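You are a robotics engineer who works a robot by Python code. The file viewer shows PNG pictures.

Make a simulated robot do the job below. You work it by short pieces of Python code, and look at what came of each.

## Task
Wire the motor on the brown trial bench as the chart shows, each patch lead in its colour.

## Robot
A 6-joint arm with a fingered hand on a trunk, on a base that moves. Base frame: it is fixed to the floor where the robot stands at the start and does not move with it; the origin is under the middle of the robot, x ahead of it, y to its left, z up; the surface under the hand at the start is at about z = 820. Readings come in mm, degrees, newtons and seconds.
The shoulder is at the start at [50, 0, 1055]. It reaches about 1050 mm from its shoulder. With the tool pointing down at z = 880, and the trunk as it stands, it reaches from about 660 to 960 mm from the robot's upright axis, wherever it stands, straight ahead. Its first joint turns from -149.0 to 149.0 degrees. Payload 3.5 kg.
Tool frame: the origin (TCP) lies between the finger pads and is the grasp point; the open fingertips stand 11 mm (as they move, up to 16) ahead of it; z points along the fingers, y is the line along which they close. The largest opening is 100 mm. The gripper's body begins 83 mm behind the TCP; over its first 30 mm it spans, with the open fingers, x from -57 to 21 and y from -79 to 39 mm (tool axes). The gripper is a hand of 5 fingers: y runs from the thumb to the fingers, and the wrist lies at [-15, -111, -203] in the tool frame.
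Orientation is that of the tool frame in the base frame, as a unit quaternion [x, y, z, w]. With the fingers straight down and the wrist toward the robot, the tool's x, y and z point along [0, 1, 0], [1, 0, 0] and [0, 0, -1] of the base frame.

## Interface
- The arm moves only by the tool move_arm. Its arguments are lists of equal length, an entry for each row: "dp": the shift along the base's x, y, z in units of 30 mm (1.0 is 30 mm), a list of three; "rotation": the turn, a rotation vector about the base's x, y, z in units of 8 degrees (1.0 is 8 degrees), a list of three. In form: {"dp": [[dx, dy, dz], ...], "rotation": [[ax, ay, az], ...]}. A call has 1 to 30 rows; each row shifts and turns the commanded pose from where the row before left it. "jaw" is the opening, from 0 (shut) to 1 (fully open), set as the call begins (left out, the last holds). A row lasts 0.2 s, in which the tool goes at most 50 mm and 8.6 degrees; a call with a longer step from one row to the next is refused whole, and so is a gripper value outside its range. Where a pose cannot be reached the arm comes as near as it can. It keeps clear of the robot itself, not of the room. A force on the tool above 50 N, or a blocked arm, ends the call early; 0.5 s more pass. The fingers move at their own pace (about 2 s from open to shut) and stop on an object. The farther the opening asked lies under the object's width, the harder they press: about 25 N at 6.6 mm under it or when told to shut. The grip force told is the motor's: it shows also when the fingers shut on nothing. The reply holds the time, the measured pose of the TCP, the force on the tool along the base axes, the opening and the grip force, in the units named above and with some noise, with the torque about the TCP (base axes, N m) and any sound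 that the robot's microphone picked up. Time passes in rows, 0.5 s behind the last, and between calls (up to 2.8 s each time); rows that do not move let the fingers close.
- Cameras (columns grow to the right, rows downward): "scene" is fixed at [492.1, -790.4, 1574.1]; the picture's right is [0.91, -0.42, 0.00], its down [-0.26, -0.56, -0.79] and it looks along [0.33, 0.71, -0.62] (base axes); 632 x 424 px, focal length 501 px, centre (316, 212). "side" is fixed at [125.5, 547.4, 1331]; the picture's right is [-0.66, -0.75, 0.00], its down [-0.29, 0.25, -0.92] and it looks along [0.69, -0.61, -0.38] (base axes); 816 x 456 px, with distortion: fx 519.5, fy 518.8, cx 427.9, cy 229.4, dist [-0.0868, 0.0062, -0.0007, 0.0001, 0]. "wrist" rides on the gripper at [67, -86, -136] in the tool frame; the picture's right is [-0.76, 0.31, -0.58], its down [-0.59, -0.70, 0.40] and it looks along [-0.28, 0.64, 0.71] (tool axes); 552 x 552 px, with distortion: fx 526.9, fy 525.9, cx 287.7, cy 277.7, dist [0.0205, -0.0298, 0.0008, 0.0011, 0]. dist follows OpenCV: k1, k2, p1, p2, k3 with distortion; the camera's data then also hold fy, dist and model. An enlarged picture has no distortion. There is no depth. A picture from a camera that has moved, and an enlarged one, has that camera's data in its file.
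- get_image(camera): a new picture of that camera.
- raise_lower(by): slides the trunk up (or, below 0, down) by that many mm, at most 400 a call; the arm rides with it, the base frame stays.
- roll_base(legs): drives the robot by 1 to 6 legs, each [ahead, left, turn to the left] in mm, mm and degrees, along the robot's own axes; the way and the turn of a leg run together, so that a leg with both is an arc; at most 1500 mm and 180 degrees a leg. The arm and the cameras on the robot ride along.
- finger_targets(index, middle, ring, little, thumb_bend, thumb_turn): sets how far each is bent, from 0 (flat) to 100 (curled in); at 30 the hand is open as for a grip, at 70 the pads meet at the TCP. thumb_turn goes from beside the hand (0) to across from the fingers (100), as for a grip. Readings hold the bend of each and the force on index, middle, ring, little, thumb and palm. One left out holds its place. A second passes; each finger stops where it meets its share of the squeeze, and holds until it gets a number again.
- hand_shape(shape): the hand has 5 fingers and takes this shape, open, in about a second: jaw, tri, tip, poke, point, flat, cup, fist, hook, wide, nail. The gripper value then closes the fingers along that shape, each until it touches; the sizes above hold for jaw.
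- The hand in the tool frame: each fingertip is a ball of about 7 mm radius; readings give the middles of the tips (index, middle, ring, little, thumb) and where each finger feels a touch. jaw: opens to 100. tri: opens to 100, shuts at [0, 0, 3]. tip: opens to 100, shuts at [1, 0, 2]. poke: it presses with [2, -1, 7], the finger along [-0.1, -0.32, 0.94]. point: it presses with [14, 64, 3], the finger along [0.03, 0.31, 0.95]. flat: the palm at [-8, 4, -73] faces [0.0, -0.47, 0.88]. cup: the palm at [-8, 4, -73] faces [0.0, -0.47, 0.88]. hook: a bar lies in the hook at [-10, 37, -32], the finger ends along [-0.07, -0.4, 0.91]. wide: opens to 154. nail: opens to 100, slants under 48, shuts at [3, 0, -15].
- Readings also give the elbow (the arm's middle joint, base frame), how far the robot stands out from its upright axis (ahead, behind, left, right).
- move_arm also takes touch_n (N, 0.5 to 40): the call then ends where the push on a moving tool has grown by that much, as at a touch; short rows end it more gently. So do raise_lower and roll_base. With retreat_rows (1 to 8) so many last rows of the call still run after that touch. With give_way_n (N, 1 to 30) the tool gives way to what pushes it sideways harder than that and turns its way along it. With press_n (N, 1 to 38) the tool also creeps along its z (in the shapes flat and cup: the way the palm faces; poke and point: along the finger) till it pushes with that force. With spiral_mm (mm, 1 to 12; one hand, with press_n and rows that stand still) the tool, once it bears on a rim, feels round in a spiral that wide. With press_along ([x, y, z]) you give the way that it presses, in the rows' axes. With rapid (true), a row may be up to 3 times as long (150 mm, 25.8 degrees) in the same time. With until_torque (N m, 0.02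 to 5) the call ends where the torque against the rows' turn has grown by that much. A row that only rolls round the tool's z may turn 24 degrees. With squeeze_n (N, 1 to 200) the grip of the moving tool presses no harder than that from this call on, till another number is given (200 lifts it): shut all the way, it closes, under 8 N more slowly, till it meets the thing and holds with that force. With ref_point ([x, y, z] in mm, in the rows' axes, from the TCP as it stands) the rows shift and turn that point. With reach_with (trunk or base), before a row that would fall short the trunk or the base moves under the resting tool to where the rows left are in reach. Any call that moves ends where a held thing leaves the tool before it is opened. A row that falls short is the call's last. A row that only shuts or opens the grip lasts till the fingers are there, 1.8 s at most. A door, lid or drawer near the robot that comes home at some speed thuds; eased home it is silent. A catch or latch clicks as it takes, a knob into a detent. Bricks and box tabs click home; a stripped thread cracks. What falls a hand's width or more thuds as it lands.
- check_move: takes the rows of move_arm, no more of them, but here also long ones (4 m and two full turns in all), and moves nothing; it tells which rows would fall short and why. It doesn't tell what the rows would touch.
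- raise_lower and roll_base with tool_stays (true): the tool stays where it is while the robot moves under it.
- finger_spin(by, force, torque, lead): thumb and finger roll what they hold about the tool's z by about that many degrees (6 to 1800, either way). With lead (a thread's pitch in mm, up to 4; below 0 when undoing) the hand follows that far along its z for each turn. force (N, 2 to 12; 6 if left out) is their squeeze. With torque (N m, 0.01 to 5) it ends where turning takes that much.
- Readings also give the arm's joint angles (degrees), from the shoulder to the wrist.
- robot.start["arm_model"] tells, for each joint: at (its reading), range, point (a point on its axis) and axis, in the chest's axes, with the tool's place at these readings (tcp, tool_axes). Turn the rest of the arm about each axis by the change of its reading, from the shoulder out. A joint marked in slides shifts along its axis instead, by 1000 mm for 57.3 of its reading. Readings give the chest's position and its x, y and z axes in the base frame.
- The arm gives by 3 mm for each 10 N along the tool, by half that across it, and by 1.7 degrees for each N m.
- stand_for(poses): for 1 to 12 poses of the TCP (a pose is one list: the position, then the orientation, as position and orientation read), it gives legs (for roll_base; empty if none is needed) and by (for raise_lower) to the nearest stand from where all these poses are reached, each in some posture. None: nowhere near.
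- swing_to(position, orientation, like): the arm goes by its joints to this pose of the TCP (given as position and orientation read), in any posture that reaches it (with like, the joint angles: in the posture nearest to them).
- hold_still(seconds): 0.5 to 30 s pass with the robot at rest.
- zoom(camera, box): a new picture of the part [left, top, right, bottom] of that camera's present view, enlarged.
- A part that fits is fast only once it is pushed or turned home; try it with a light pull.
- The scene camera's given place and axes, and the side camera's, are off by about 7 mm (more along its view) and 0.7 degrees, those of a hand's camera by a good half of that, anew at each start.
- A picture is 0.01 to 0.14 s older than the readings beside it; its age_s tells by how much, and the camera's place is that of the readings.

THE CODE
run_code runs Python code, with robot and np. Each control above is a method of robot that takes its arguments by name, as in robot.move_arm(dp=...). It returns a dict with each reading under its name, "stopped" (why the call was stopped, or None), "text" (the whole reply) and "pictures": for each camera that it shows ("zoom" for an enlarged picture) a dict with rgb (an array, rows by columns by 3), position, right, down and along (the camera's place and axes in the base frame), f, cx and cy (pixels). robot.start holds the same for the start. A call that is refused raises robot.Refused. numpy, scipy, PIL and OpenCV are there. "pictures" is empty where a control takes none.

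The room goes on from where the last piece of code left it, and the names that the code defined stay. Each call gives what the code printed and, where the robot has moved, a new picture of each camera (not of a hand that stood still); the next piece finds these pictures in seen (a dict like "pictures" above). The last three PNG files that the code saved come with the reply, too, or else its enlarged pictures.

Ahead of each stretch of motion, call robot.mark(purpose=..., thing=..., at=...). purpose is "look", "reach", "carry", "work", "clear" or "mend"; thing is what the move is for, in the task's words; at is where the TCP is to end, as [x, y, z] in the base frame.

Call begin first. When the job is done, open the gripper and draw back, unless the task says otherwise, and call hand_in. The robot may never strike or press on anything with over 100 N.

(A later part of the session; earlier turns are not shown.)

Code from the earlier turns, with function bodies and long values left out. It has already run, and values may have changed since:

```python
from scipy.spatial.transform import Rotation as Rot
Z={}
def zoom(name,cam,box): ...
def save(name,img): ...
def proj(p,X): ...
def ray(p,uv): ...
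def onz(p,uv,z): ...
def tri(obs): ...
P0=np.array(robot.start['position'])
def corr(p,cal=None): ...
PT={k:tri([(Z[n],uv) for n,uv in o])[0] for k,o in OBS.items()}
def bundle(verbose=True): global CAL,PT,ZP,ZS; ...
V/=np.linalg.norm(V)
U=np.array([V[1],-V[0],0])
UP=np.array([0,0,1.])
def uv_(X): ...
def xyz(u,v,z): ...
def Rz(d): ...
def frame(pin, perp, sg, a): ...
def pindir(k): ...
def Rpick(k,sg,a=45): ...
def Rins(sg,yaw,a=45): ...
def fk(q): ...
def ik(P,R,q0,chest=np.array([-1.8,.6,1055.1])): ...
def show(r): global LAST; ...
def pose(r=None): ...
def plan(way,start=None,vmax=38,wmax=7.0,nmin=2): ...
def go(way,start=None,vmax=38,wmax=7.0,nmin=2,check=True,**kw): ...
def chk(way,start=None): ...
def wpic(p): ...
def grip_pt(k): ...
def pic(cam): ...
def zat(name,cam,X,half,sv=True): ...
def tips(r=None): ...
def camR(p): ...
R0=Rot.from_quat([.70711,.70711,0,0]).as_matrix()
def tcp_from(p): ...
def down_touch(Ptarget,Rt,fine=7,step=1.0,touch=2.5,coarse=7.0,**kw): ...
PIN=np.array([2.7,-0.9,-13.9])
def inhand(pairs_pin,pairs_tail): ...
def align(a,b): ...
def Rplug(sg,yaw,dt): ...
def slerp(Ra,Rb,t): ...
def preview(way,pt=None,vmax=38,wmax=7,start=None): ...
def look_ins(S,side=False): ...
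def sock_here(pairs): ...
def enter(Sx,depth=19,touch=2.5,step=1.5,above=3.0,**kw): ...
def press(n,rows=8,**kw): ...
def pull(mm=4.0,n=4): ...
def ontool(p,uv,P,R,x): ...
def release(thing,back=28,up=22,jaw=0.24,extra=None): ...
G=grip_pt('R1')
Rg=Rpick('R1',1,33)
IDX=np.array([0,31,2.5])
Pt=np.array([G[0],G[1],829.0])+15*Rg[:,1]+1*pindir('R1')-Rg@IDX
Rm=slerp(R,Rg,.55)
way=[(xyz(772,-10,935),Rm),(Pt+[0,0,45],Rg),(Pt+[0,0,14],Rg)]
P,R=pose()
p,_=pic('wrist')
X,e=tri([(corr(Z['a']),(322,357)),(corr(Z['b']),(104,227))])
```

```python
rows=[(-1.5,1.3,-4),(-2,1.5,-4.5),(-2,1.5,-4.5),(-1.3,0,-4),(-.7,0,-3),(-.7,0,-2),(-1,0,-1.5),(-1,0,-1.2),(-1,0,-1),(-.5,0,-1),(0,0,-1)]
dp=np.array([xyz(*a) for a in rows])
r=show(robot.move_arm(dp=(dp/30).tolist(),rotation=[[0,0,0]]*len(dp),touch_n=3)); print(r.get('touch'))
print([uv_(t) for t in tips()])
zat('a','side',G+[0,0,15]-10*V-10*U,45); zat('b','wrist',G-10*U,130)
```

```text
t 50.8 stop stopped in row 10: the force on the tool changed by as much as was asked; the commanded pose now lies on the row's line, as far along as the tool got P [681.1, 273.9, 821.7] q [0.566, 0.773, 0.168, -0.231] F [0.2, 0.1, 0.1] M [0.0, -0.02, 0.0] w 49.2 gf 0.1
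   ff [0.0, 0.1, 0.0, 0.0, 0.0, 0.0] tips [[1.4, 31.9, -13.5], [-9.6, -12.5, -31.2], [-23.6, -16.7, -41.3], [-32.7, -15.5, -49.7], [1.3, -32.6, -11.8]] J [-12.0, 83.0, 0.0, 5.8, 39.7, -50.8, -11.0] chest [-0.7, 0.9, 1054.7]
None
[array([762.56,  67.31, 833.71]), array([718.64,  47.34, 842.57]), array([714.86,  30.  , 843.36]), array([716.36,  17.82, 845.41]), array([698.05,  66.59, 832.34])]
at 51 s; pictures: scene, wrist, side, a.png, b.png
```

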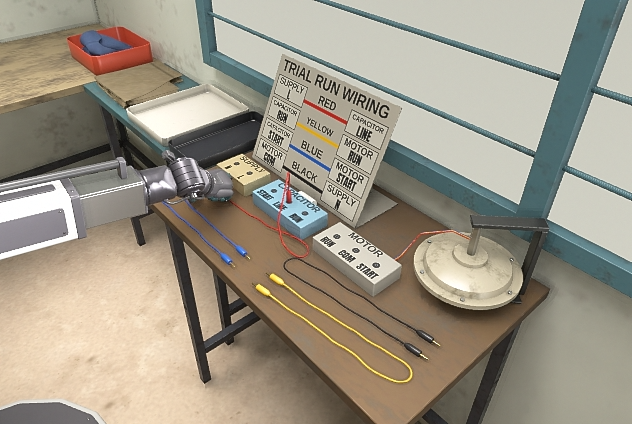

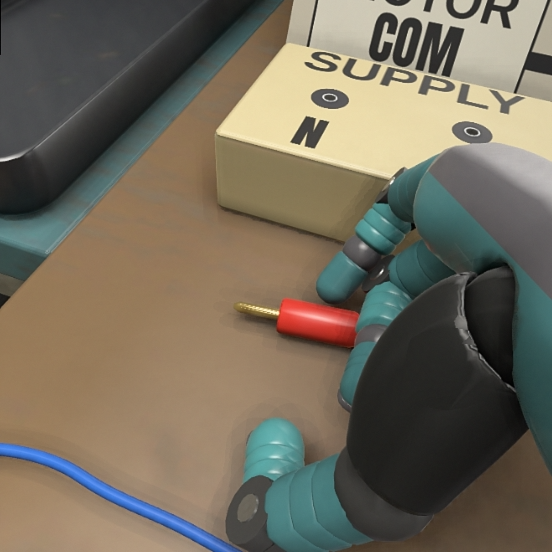

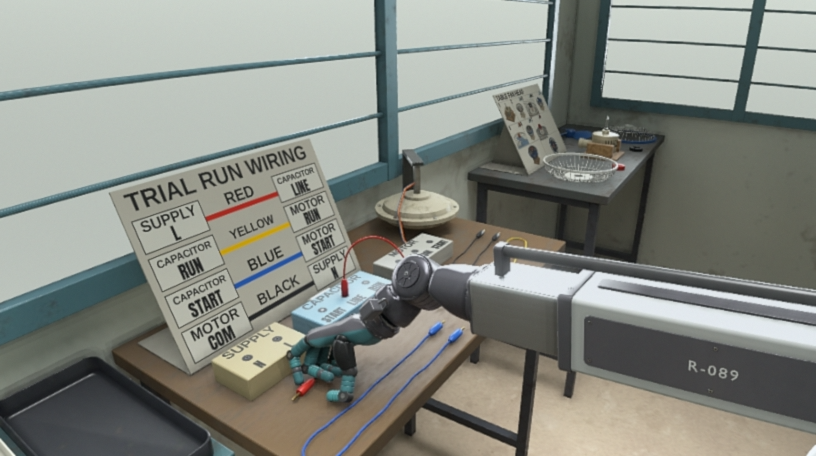

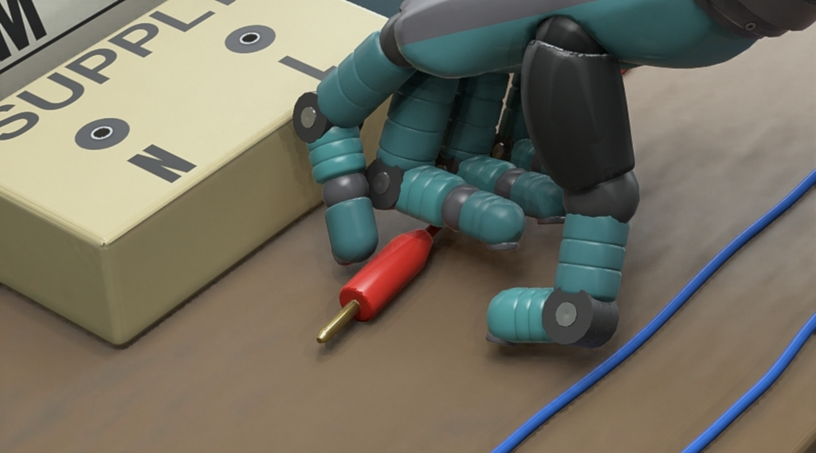

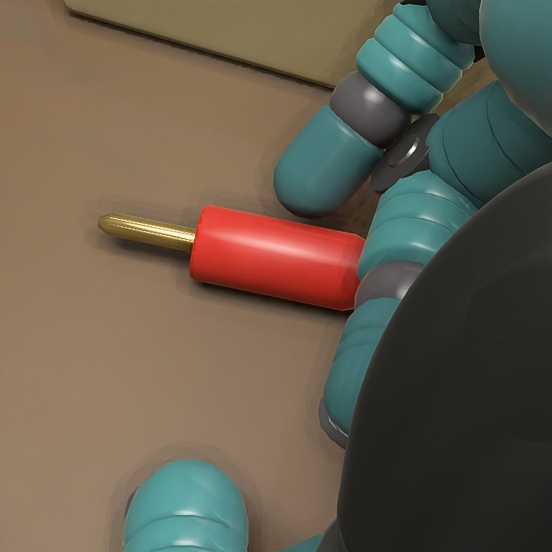

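```python
dp=np.array([xyz(0,0,0)]*2+[xyz(2,-1,0)]*2+[xyz(1,0,0)]+[xyz(0,0,0)]*3)
r=show(robot.move_arm(dp=(dp/30).tolist(),rotation=[[0,0,0]]*len(dp),jaw=0.24,press_n=3,press_along=[0,0,-1])); print(r.get('touch'))
print([uv_(t) for t in tips()])
zat('a','side',G+[0,0,10]-10*V-15*U,35); zat('b','wrist',G-15*U,110)
```

```text
t 53.9 stop None P [687.5, 271.9, 817.9] q [0.565, 0.775, 0.167, -0.229] F [0.7, 1.2, 2.3] M [-0.1, -0.07, 0.04] w 24.0 gf 0.0
   ff [0.1, 0.4, 0.0, 0.0, 0.0, 0.0] tips [[3.8, 19.9, -13.4], [-8.6, -11.5, -32.6], [-23.4, -16.9, -41.4], [-32.9, -15.9, -47.8], [3.7, -20.4, -15.3]] J [-11.8, 82.6, 0.0, 6.2, 39.9, -50.5, -11.6] chest [-0.8, 1.0, 1054.7]
[None, [-11.2, 8.7, -24.7], None, None, None]
[array([756.09,  65.51, 831.21]), array([725.28,  43.8 , 840.59]), array([720.36,  26.45, 839.93]), array([721.68,  15.03, 840.14]), array([715.83,  63.27, 832.75])]
at 54 s; pictures: scene, wrist, side, a.png, b.png
```

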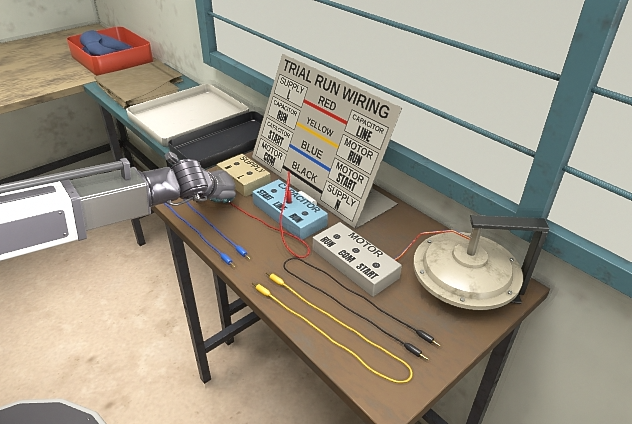

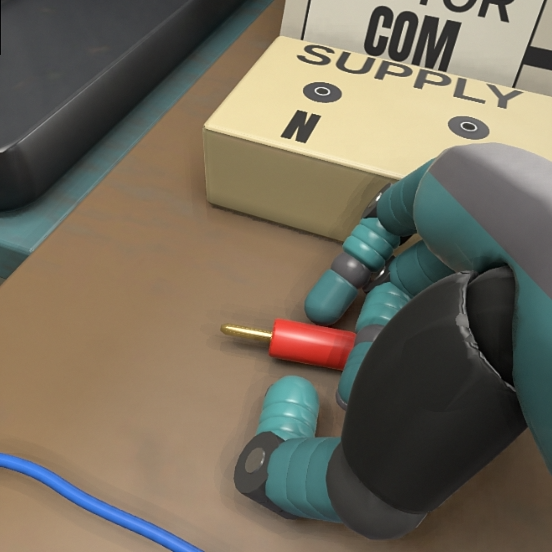

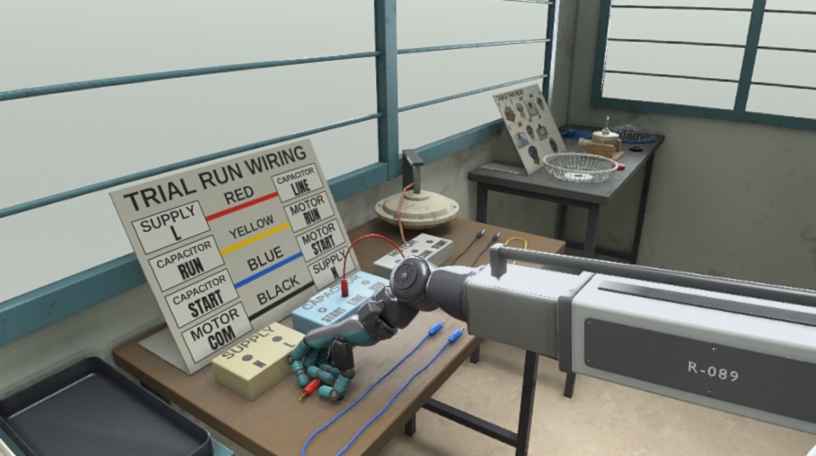

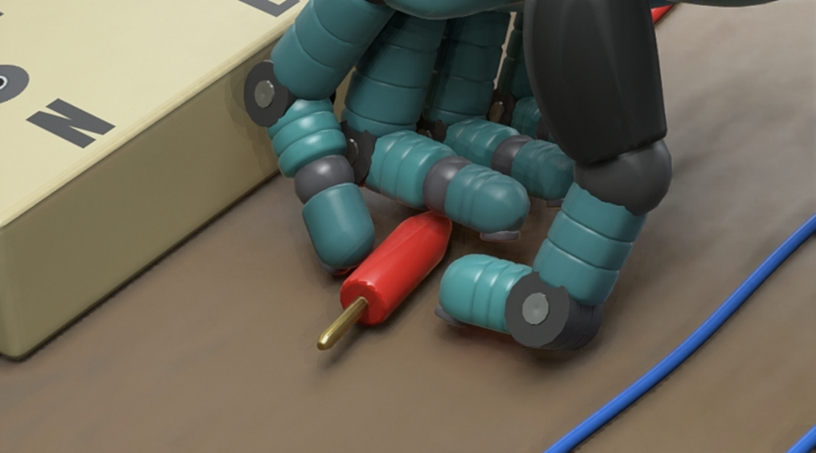

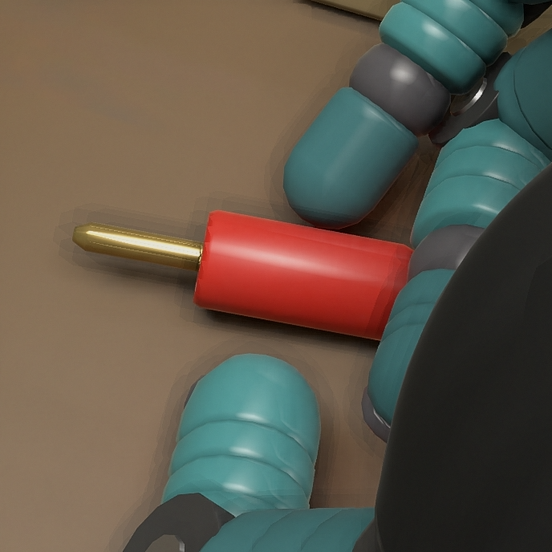

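```python
P,R=pose()
rv=(-4*R[:,1]+4*UP)/4
dr=np.array([rv]*4+[[0,0,0]]*3); dp=np.array([xyz(.3,0,0)]*4+[[0,0,0]]*3)
r=show(robot.move_arm(dp=(dp/30).tolist(),rotation=(dr/8).tolist(),ref_point=(R@PIN).tolist(),press_n=3,press_along=[0,0,-1])); print(r.get('touch'))
T=tips(); print([uv_(t) for t in T])
def shut(rows=6):
    r=show(robot.move_arm(dp=[[0,0,0]]*rows,rotation=[[0,0,0]]*rows,jaw=0.0,squeeze_n=5,press_n=3,press_along=[0,0,-1])); print(r.get('touch'),[uv_(t) for t in tips()[[0,4]]]); return r
if T[[0,4],2].mean()<830.3: r=shut()
zat('a','side',G+[0,0,10]-10*V-15*U,35); zat('b','wrist',G-15*U,110)
```

```text
t 55.5 stop None P [689.1, 269.5, 814.9] q [0.546, 0.8, 0.139, -0.208] F [-0.5, -0.4, 2.0] M [-0.03, -0.04, 0.02] w 24.0 gf 0.1
   ff [0.7, 1.8, 0.0, 0.0, 0.1, 0.0] tips [[3.4, 18.6, -14.5], [-7.8, -12.6, -33.3], [-23.4, -16.9, -41.4], [-33.0, -16.1, -49.1], [3.7, -20.4, -15.3]] J [-12.3, 83.4, 0.0, 6.6, 36.9, -52.6, -14.0] chest [-0.8, 0.9, 1054.7]
[[-1.6, 19.0, -6.7], [-10.9, 8.2, -24.2], None, None, None]
[array([755.91,  63.97, 829.14]), array([726.61,  42.31, 840.32]), array([723.93,  24.42, 839.87]), array([725.84,  12.41, 841.95]), array([717.09,  60.29, 830.17])]
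t 59.8 stop None P [688.9, 271.8, 814.2] q [0.546, 0.8, 0.138, -0.208] F [-0.7, 0.4, 3.3] M [0.0, -0.01, 0.02] w 11.4 gf 4.4
   ff [4.0, 0.0, 0.1, 0.1, 4.5, 0.1] tips [[3.1, 13.8, -14.6], [-8.3, -15.5, -46.6], [-23.3, -18.2, -53.5], [-31.9, -16.8, -61.2], [3.8, -9.7, -15.3]] J [-12.3, 83.2, 0.0, 6.6, 37.0, -52.6, -14.2] chest [-0.9, 0.9, 1054.7]
[[3.2, 8.1, -15.4], None, None, None, [3.9, -5.9, -12.3]] [array([751.63,  65.51, 828.39]), array([728.21,  63.63, 829.49])]
at 60 s; pictures: scene, wrist, side, a.png, b.png
```

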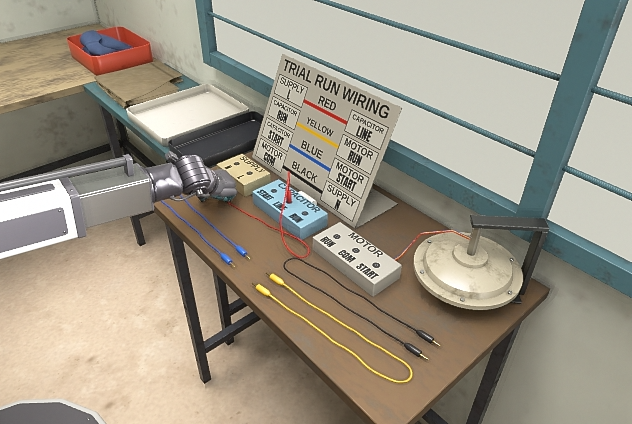

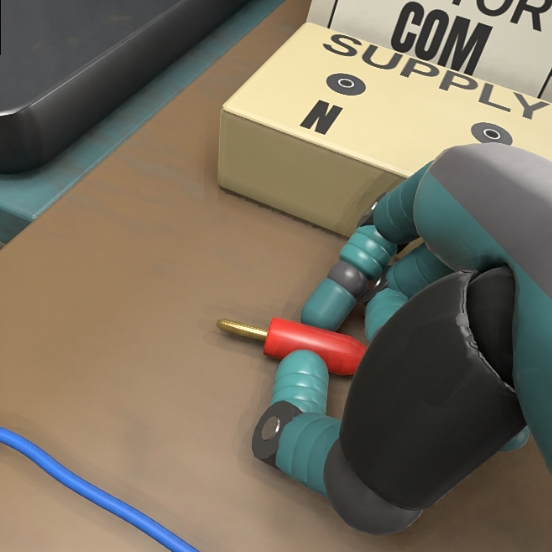

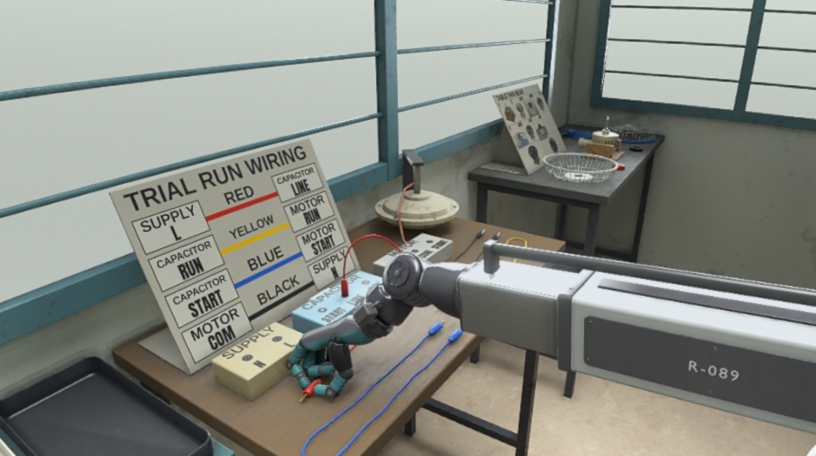

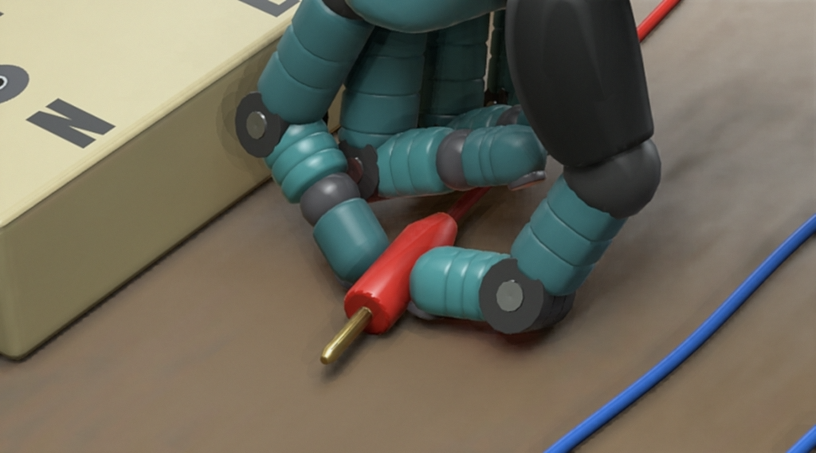

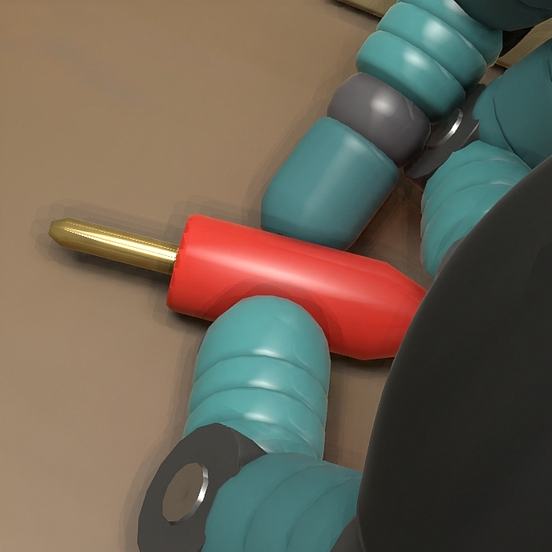

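```python
pt,dt=inhand([('a',(324,361)),('b',(50,230))],[('a',(452,217)),('b',(440,335))])
dt=np.array([dt[0],dt[1]*.3,dt[2]]); dt/=np.linalg.norm(dt); pt=np.array([3,0.5,-14.5])+dt*np.linalg.norm(pt-[3,.5,-14.5]); print(pt,dt)
S=PT['L']; Ri=Rplug(1,-70,dt); Pe=S+[0,0,12]-Ri@pt
P,R=pose(); Rm=slerp(R,Ri,.55)
way=[(P+[0,0,25],R),(P+[0,0,58],slerp(R,Ri,.08)),(xyz(785,48,928)-Rm@PIN,Rm),(Pe,Ri)]
preview(way,pt,vmax=16,wmax=6.5)
robot.mark(purpose='carry',thing='red patch lead to SUPPLY L',at=Pe.tolist())
r=go(way,vmax=16,wmax=6.5); print(r.get('touch'))
look_ins(S)
```

```text
pin [733.38  94.33 828.42] [0.16 0.16] tail [740.38  44.66 831.94] [0.11 0.11] len 50.3 dir uvz [-0.14  0.99 -0.07] | tool pin [29.65 -1.74  0.14] dir [ 0.84 -0.05  0.54]
[28.59  0.06  2.08] [ 0.84 -0.01  0.54]
0 pinch [737.  64. 832.] pin [735.  94. 831.] cam [653.  54. 971.] wrist [638. -52. 990.] little [773.   7. 842.] [-12.  84.   7.  37. -53. -13.]
2 pinch [737.  64. 859.] pin [735.  95. 858.] cam [653.  55. 998.] wrist [ 638.  -51. 1018.] little [773.   7. 870.] [-13.  86.   6.  35. -55. -12.]
4 pinch [737.  66. 890.] pin [735.  96. 884.] cam [ 649.   73. 1025.] wrist [ 635.  -29. 1059.] little [774.  12. 909.] [-15.  90.   6.  26. -56.  -9.]
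6 pinch [747.  62. 909.] pin [744.  90. 898.] cam [ 652.   93. 1037.] wrist [ 639.   -1. 1090.] little [784.  14. 940.] [-17.  93.   6.  14. -56.  -8.]
8 pinch [766.  55. 924.] pin [763.  79. 906.] cam [ 663.  111. 1035.] wrist [ 649.   31. 1108.] little [803.  17. 967.] [-20.  95.   7.   0. -55.  -8.]
10 pinch [785.  48. 928.] pin [783.  67. 905.] cam [ 675.  125. 1018.] wrist [ 658.   63. 1106.] little [820.  22. 981.] [-23.  95.   8. -14. -53.  -8.]
12 pinch [803.  43. 925.] pin [801.  56. 898.] cam [685. 133. 991.] wrist [ 666.   91. 1089.] little [835.  30. 984.] [-26.  93.   8. -27. -50.  -7.]
14 pinch [821.  37. 917.] pin [820.  45. 888.] cam [698. 135. 956.] wrist [ 674.  116. 1061.] little [850.  39. 979.] [-28.  91.   9. -41. -48.  -5.]
16 pinch [836.  32. 906.] pin [837.  34. 875.] cam [710. 133. 921.] wrist [ 682.  131. 1026.] little [863.  46. 967.] [-29.  87.  10. -55. -45.  -1.]
17 pinch [839.  32. 903.] pin [840.  33. 873.] cam [712. 132. 915.] wrist [ 683.  133. 1019.] little [865.  48. 965.] [-29.  87.  10. -57. -45.  -1.]
every row is in reach
t 62.5 stop stopped in row 12: the held thing left the tool; the commanded pose is now the measured one P [734.5, 261.6, 913.4] q [0.513, 0.852, -0.03, 0.101] F [0.8, 0.9, -0.3] M [0.0, 0.02, 0.02] w 1.1 gf 0.0
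   ff [0.0, 0.0, 0.0, 0.0, 0.1, 0.0] tips [[4.5, 6.6, -15.3], [-9.1, -12.1, -33.6], [-24.2, -15.8, -40.8], [-33.1, -15.3, -49.1], [3.0, -7.3, -15.0]] J [-21.8, 95.0, 0.0, 7.5, -6.4, -54.1, -8.2] chest [-0.8, 0.9, 1054.7]
   rows 18 err [-70.87   6.93  15.35] [39.46 22.42 -6.08]
None
a sock,pin,tail [[320.9, 265.6], [130.8, 195.2], [181.6, 150.5]]
b sock,pin,tail [[179.4, 309.8], [59.9, 302.9], [405.1, 406.2]]
at 63 s; pictures: scene, wrist, side, a.png, b.png
```

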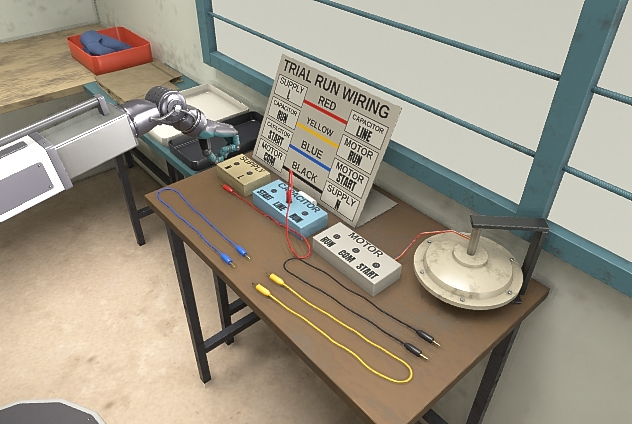

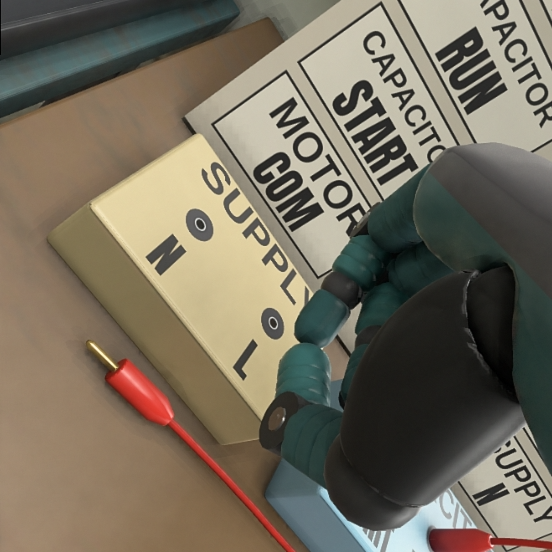

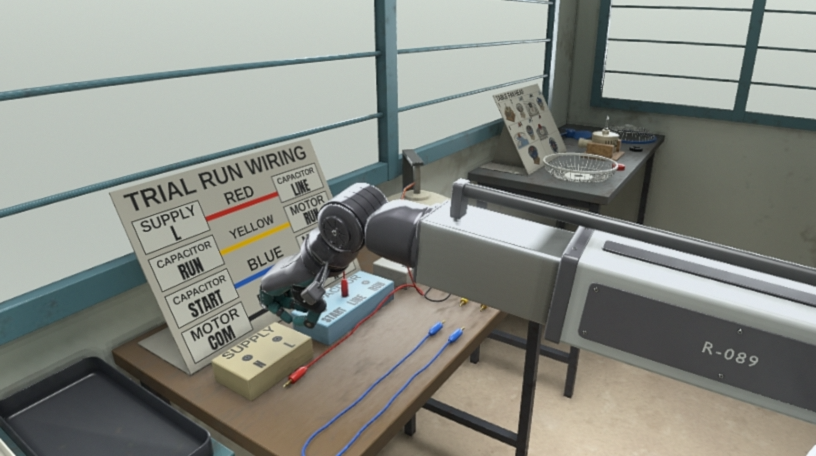

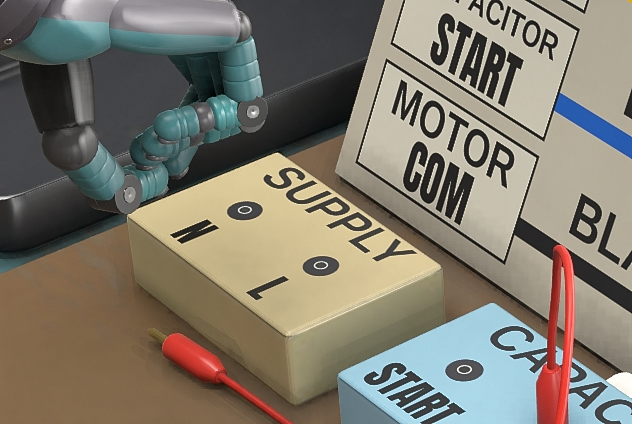

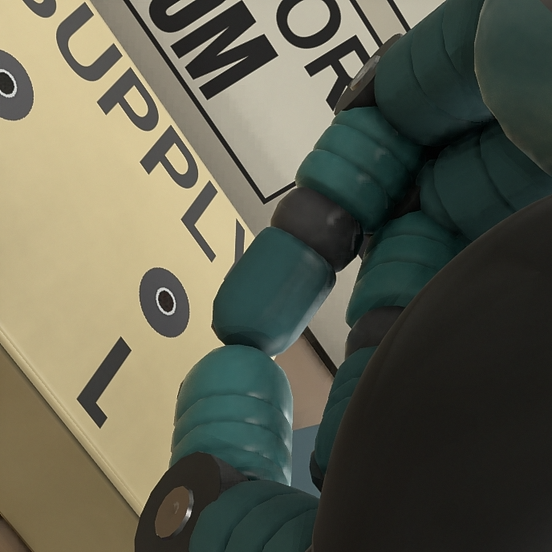

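```python
Xg=xyz(775,55,827.5)
zat('a','scene',Xg,25); zat('b','wrist',Xg,100); zat('c','side',Xg,30)
```

```text
at 63 s; pictures: a.png, b.png, c.png
```

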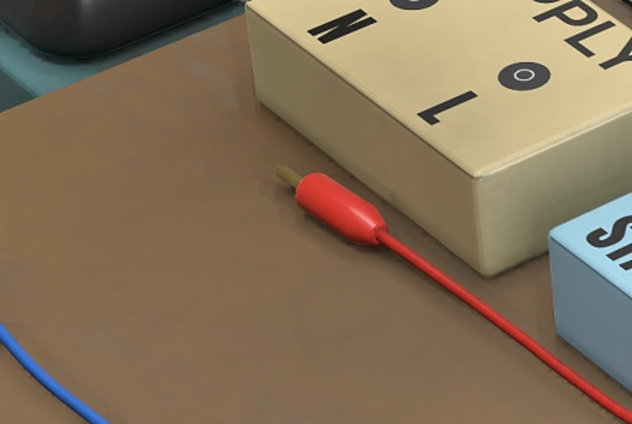

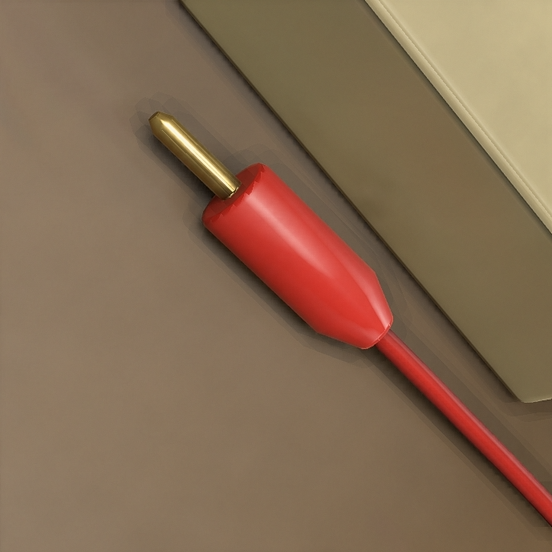

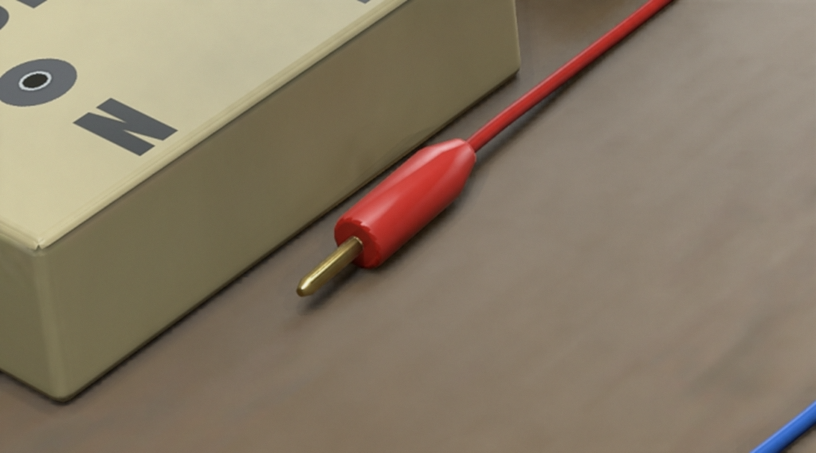

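```python
def locate(k,pins,tails):
    X,e=tri([(corr(Z[n]),a) for n,a in pins]); T,e2=tri([(corr(Z[n]),a) for n,a in tails])
    PT[k+'p'],PT[k+'t']=X,T; print(k,uv_(X),np.array(e),uv_(T),np.array(e2),np.linalg.norm(X-T))
locate('R1',[('a',(278,168)),('b',(153,116)),('c',(299,293))],[('a',(379,234)),('b',(378,337)),('c',(470,147))])
print('box foot',[uv_(onz(corr(Z['b']),a,821)) for a in [(180,0),(350,200),(518,400)]])
# index outline at full opening, from the first tip-shape pictures
Z['t_s']=dict(Z['si_hand']);Z['t_c']=dict(Z['sc_hand'])
for n,a,b in [('tip',(168,299),(425,315)),('PIP face',(166,224),None)]:
    if b: X,e=tri([(corr(Z['t_s']),a),(corr(Z['t_c']),b)]); print(n,(X-P0)@R0,e)
    else: print(n,[ontool(Z['t_s'],a,P0,R0,x) for x in (8,11,14)])
print('PIP out',ontool(Z['t_s'],(155,224),P0,R0,11),'MCP',ontool(Z['t_s'],(178,130),P0,R0,11),ontool(Z['t_s'],(178,130),P0,R0,5))
print('mid PIP',ontool(Z['t_s'],(207,237),P0,R0,-2),'little PIP',tri([(corr(Z['t_c']),(383,270)),(corr(Z['t_s']),(300,215))]),ontool(Z['t_c'],(383,270),P0,R0,-52),ontool(Z['t_c'],(383,270),P0,R0,-48))
```

```text
R1 [778.69  84.32 826.72] [0.96 1.83 1.32] [782.2   32.81 827.6 ] [0.85 2.26 1.92] 51.635320142789816
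box foot [array([797.88,  95.82, 821.  ]), array([798.01,  51.82, 821.  ]), array([797.83,   3.39, 821.  ])]
tip [ 1.16 55.74 -0.35] [np.float64(0.2699166572351508), np.float64(0.26991665723508534)]
PIP face [array([  8.  ,  50.11, -35.36]), array([ 11.  ,  46.81, -35.67]), array([ 14.  ,  43.5 , -35.99])]
PIP out [ 11.    54.46 -35.26] MCP [ 11.    39.08 -76.62] [  5.    45.62 -76.41]
mid PIP [ -2.    32.72 -30.1 ] little PIP (array([ 758.79, -113.13, 1273.  ]), [np.float64(1.9835502337571131), np.float64(1.9835502337568671)]) [-52.    18.84 -43.74] [-48.    20.43 -41.93]
at 63 s; pictures: none, as the robot has not moved
```

```python
G=grip_pt('R1'); print(uv_(G))
Rd=frame(V,-UP,1,29); Rd=Rot.from_rotvec(np.radians(5)*V).as_matrix()@Rd
IDX=np.array([-0.2,55,0.2]); print('thumb above index',(Rd@(np.array([0,-56,3.1])-IDX))[2])
Pt=xyz(784,uv_(G)[1],850)-Rd@IDX
robot.mark(purpose='mend',thing='red patch lead, dropped plug',at=Pt.tolist())
way=[(Pt+[0,0,48],slerp(pose()[1],Rd,.85)),(Pt+[0,0,22],Rd),(Pt,Rd)]
r=go(way,vmax=14,wmax=6,jaw=1.0,squeeze_n=20)
print([uv_(t) for t in tips()])
zat('a','side',G+[0,0,20]-10*U,45); zat('b','wrist',G+[0,0,10],110)
```

```text
[780.84  52.76 827.6 ]
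thumb above index 7.244135005858132
t 65.4 stop None P [684.9, 253.9, 853.6] q [0.589, 0.769, 0.115, -0.221] F [0.3, -0.1, -0.2] M [0.01, 0.04, -0.01] w 99.3 gf 0.1
   ff [0.0, 0.1, 0.0, 0.0, 0.1, 0.0] tips [[0.6, 54.9, -1.7], [-9.4, -11.6, -31.6], [-24.2, -15.8, -40.8], [-33.1, -15.3, -49.1], [-0.2, -58.8, 2.9]] J [-11.8, 87.9, 0.0, 6.1, 30.1, -57.6, -3.2] chest [-0.7, 0.9, 1054.7]
   rows 12 err [-0.55 -0.52 -1.46] [-0.44 -0.35  0.14]
[array([783.42,  52.3 , 850.79]), array([718.98,  29.14, 877.78]), array([714.91,  11.74, 879.16]), array([715.68,  -0.04, 882.15]), array([669.74,  53.6 , 855.87])]
at 65 s; pictures: scene, wrist, side, a.png, b.png
```

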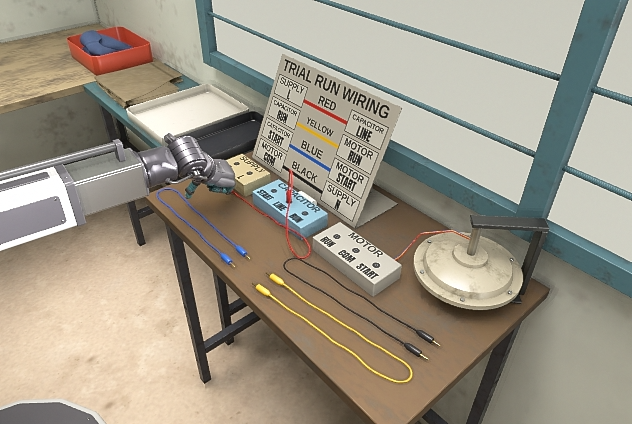

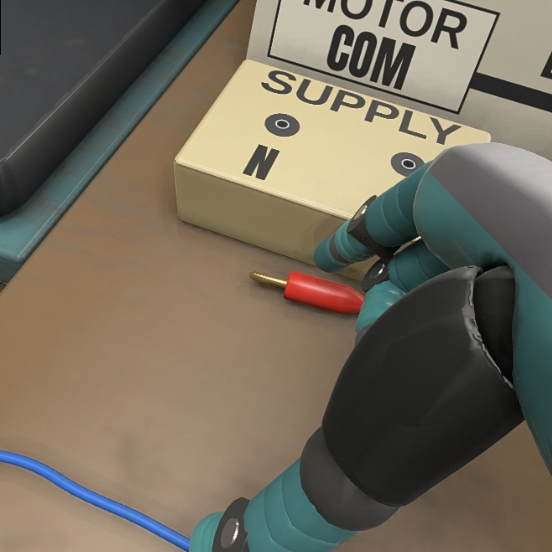

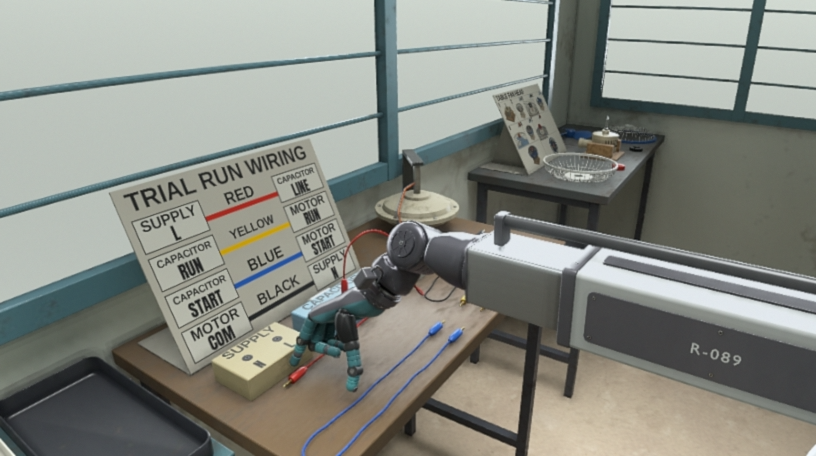

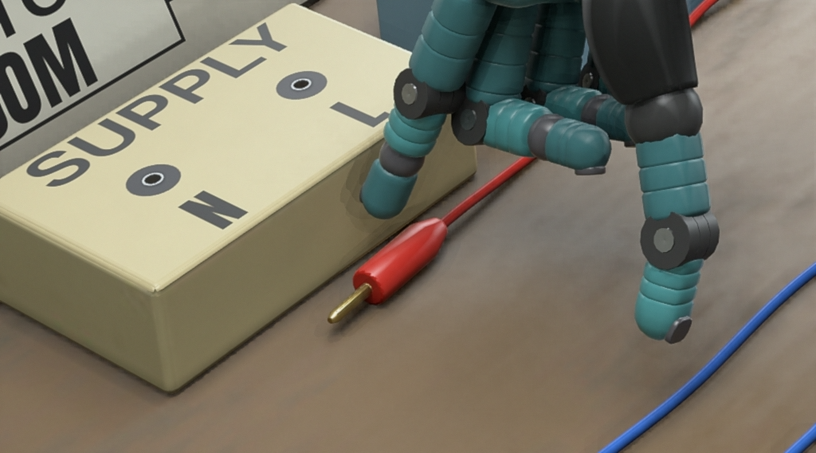

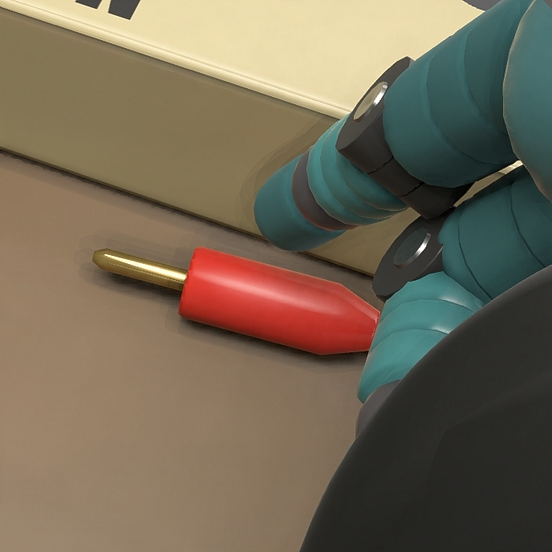

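```python
pts=np.array([(783.4,850.8),(785.5,847),(787,843),(787.5,840),(787.5,837.5),(786.5,835.8),(785,834.3),(783,833),(780,832),(776,831.5),(771,831.5),(766,831.5),(761,831.5),(756,831.5),(752,831.5),(749,831.5)])
dp=np.array([xyz(a,0,b) for a,b in np.diff(pts,axis=0)])
r=show(robot.move_arm(dp=(dp/30).tolist(),rotation=[[0,0,0]]*len(dp),touch_n=7)); print(r.get('touch'))
print([uv_(t) for t in tips()])
Xg=xyz(742,55,827.5); zat('a','side',Xg+[0,0,10],45); zat('b','wrist',Xg,110)
```

```text
t 68.0 stop stopped in row 11: the force on the tool changed by as much as was asked; the commanded pose now lies on the row's line, as far along as the tool got P [683.0, 251.6, 839.0] q [0.588, 0.769, 0.124, -0.219] F [2.7, 1.2, 6.8] M [0.1, -0.4, -0.01] w 84.7 gf 0.0
   ff [7.3, 0.0, 0.0, 0.0, 0.0, 0.0] tips [[1.5, 55.5, -0.9], [-9.4, -11.6, -31.6], [-24.2, -15.8, -40.8], [-33.1, -15.3, -49.1], [-0.2, -58.8, 2.9]] J [-11.6, 86.2, 0.0, 5.8, 31.4, -55.3, -4.8] chest [-1.1, 0.8, 1054.7]
[[-0.7, 54.7, 3.1], None, None, None, None]
[array([781.57,  51.65, 836.8 ]), array([716.05,  27.31, 862.84]), array([711.91,   9.91, 864.01]), array([712.59,  -1.89, 866.94]), array([667.25,  52.08, 840.3 ])]
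at 69 s; pictures: scene, wrist, side, a.png, b.png
```

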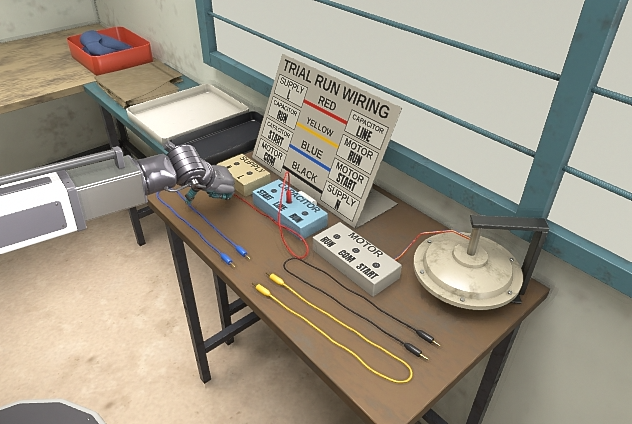

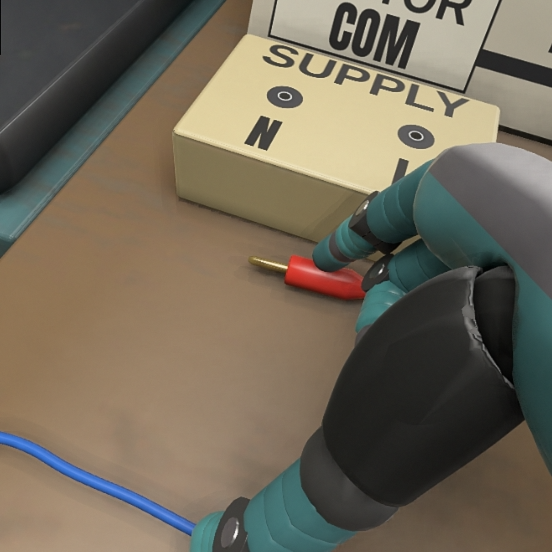

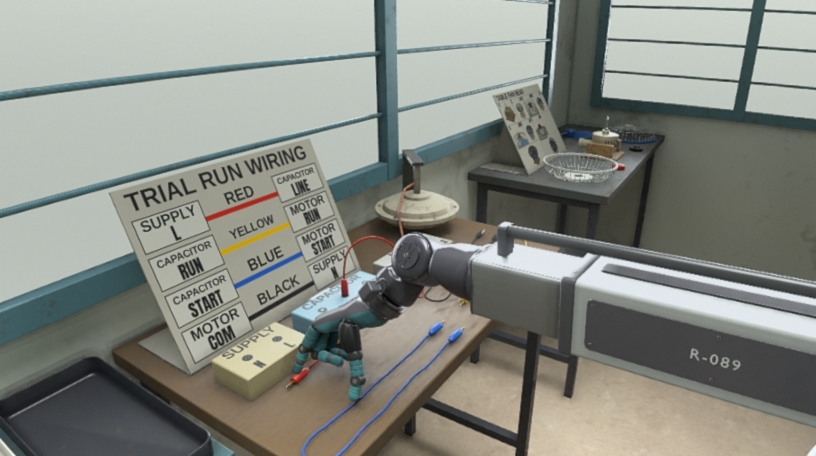

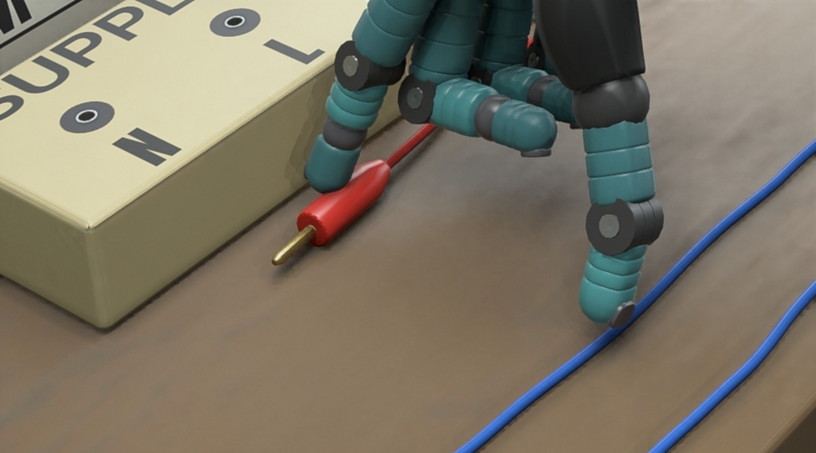

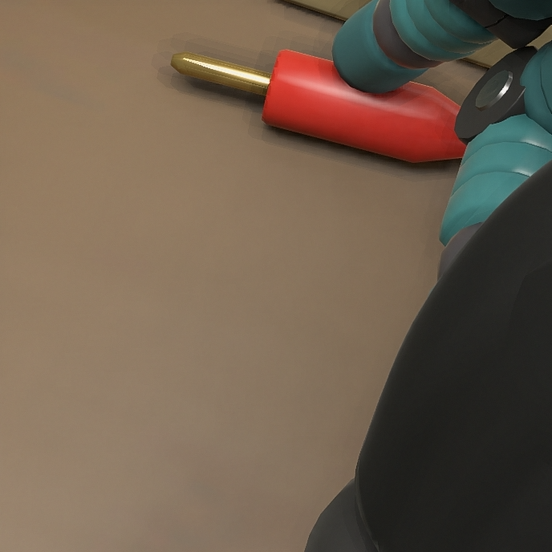

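```python
locate('R1',[('a',(275,262)),('b',(172,62))],[('a',(387,165)),('b',(480,132))])
dp=np.array([xyz(0,0,.7),xyz(-1,0,.5),xyz(-2.5,0,0),xyz(-3,0,0),xyz(-2.5,0,0)])
r=show(robot.move_arm(dp=(dp/30).tolist(),rotation=[[0,0,0]]*len(dp),press_n=3,press_along=[0,0,-1])); print(r.get('touch'))
print([uv_(t) for t in tips()])
Xg=xyz(772,55,827.5); zat('a','side',Xg+[0,0,10],30); zat('b','wrist',Xg,80)
```

```text
R1 [773.02  83.36 828.31] [0.01 0.01] [777.36  32.02 829.71] [0.86 0.86] 51.54190862392099
t 70.0 stop None P [674.3, 249.3, 842.2] q [0.589, 0.769, 0.121, -0.219] F [0.7, -0.7, 4.6] M [0.05, -0.2, -0.04] w 99.4 gf 0.0
   ff [3.8, 0.0, 0.1, 0.0, 0.1, 0.0] tips [[-0.4, 54.4, -0.2], [-9.4, -11.6, -31.6], [-24.2, -15.8, -40.8], [-33.1, -15.3, -49.1], [-0.2, -58.8, 2.9]] J [-11.6, 86.4, 0.0, 5.3, 31.2, -55.8, -4.5] chest [-1.1, 0.7, 1054.7]
[[-2.0, 54.9, 5.1], None, None, None, None]
[array([771.35,  50.53, 838.28]), array([707.17,  27.63, 866.18]), array([703.03,  10.23, 867.44]), array([703.73,  -1.56, 870.4 ]), array([658.26,  52.32, 843.79])]
at 71 s; pictures: scene, wrist, side, a.png, b.png
```

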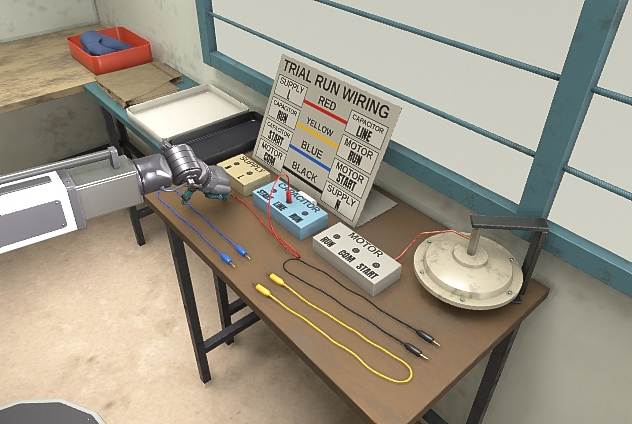

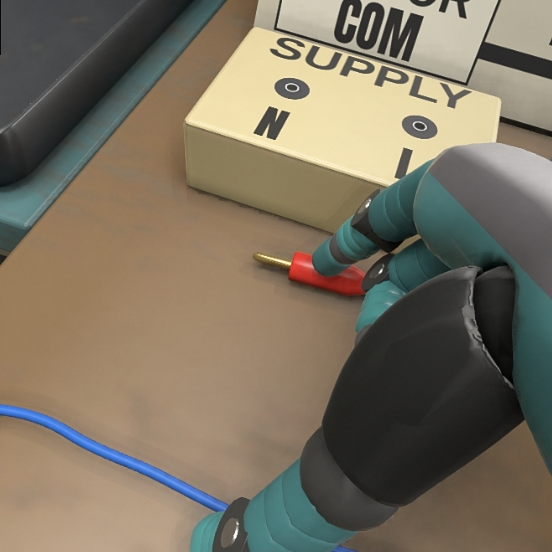

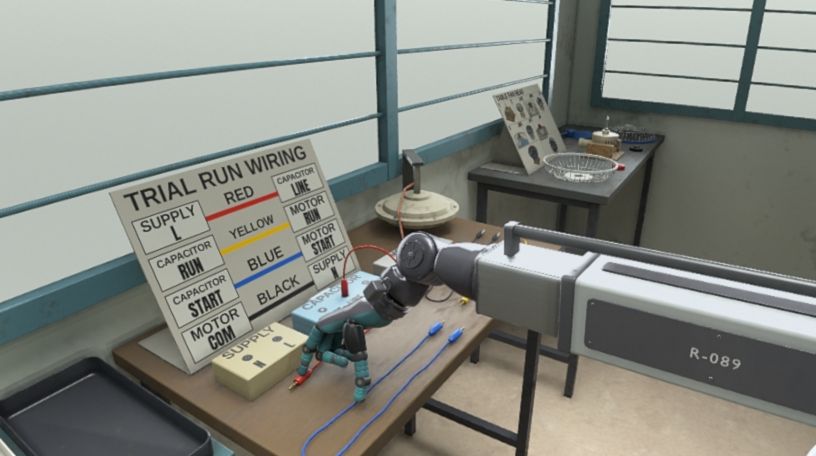

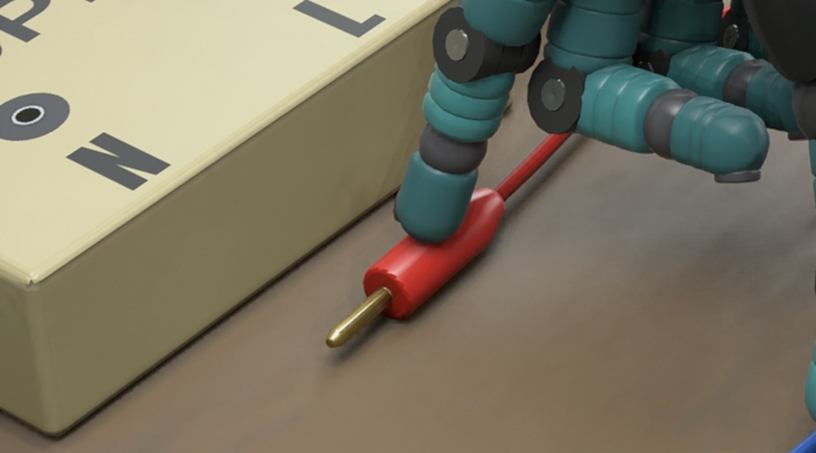

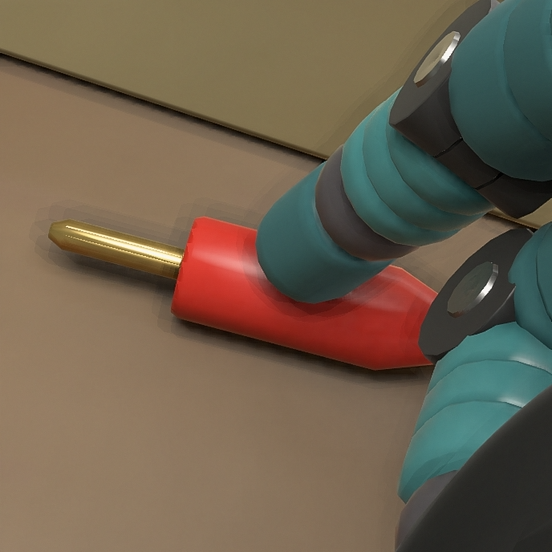

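```python
locate('R1',[('a',(330,343)),('b',(50,231))],[('a',(498,195)),('b',(452,334))])
zat('c','scene',xyz(770,-100,860),60)
```

```text
R1 [768.3   82.52 827.4 ] [0.22 0.22] [770.11  32.66 830.78] [0.01 0.01] 50.01340151438467
at 73 s; pictures: c.png
```

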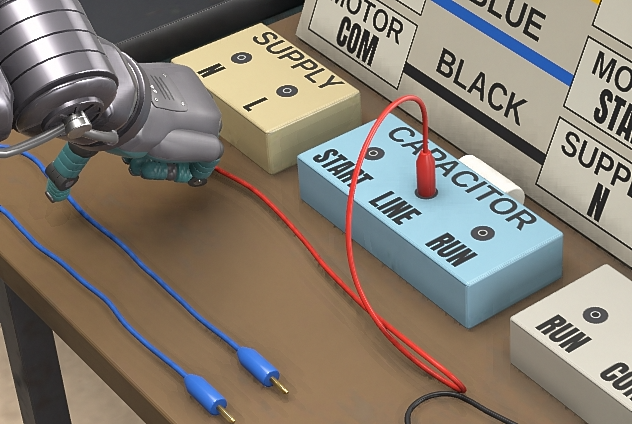

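```python
pts=np.array([(771.3,837),(772,841.5),(777,842),(782,840),(785,836.5),(785,833),(783.5,831),(779,830.5),(774,830.5),(769,830.5),(764,830.5),(759,830.5),(754,830.5),(750,830.5),(748,830.5)])
dp=np.array([xyz(a,0,b) for a,b in np.diff(pts,axis=0)])
dr=np.zeros_like(dp); dr[:4]=V*.4
P,R=pose()
r=show(robot.move_arm(dp=(dp/30).tolist(),rotation=(dr/8).tolist(),ref_point=(R@IDX).tolist(),touch_n=7)); print(r.get('touch'))
print([uv_(t) for t in tips()])
Xg=xyz(738,55,827.5); zat('a','side',Xg+[0,0,10],35); zat('b','wrist',Xg,100)
```

```text
t 76.9 stop stopped in row 7: the force on the tool changed by as much as was asked; the commanded pose now lies on the row's line, as far along as the tool got P [687.3, 254.0, 840.9] q [0.589, 0.767, 0.112, -0.227] F [0.9, 1.3, 4.4] M [0.1, -0.21, -0.02] w 84.6 gf 0.0
   ff [4.6, 0.0, 0.1, 0.0, 0.1, 0.0] tips [[0.7, 47.4, 2.0], [-9.4, -11.6, -31.6], [-24.2, -15.8, -40.8], [-33.1, -15.3, -49.1], [-0.2, -58.8, 2.9]] J [-11.7, 86.8, 0.0, 6.4, 30.6, -57.3, -3.6] chest [-0.9, 0.9, 1054.7]
[[-2.0, 44.6, 5.9], None, None, None, None]
[array([777.93,  53.62, 834.96]), array([721.62,  28.41, 865.04]), array([717.57,  10.99, 866.35]), array([718.39,  -0.81, 869.26]), array([672.11,  52.99, 843.9 ])]
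at 78 s; pictures: scene, wrist, side, a.png, b.png
```

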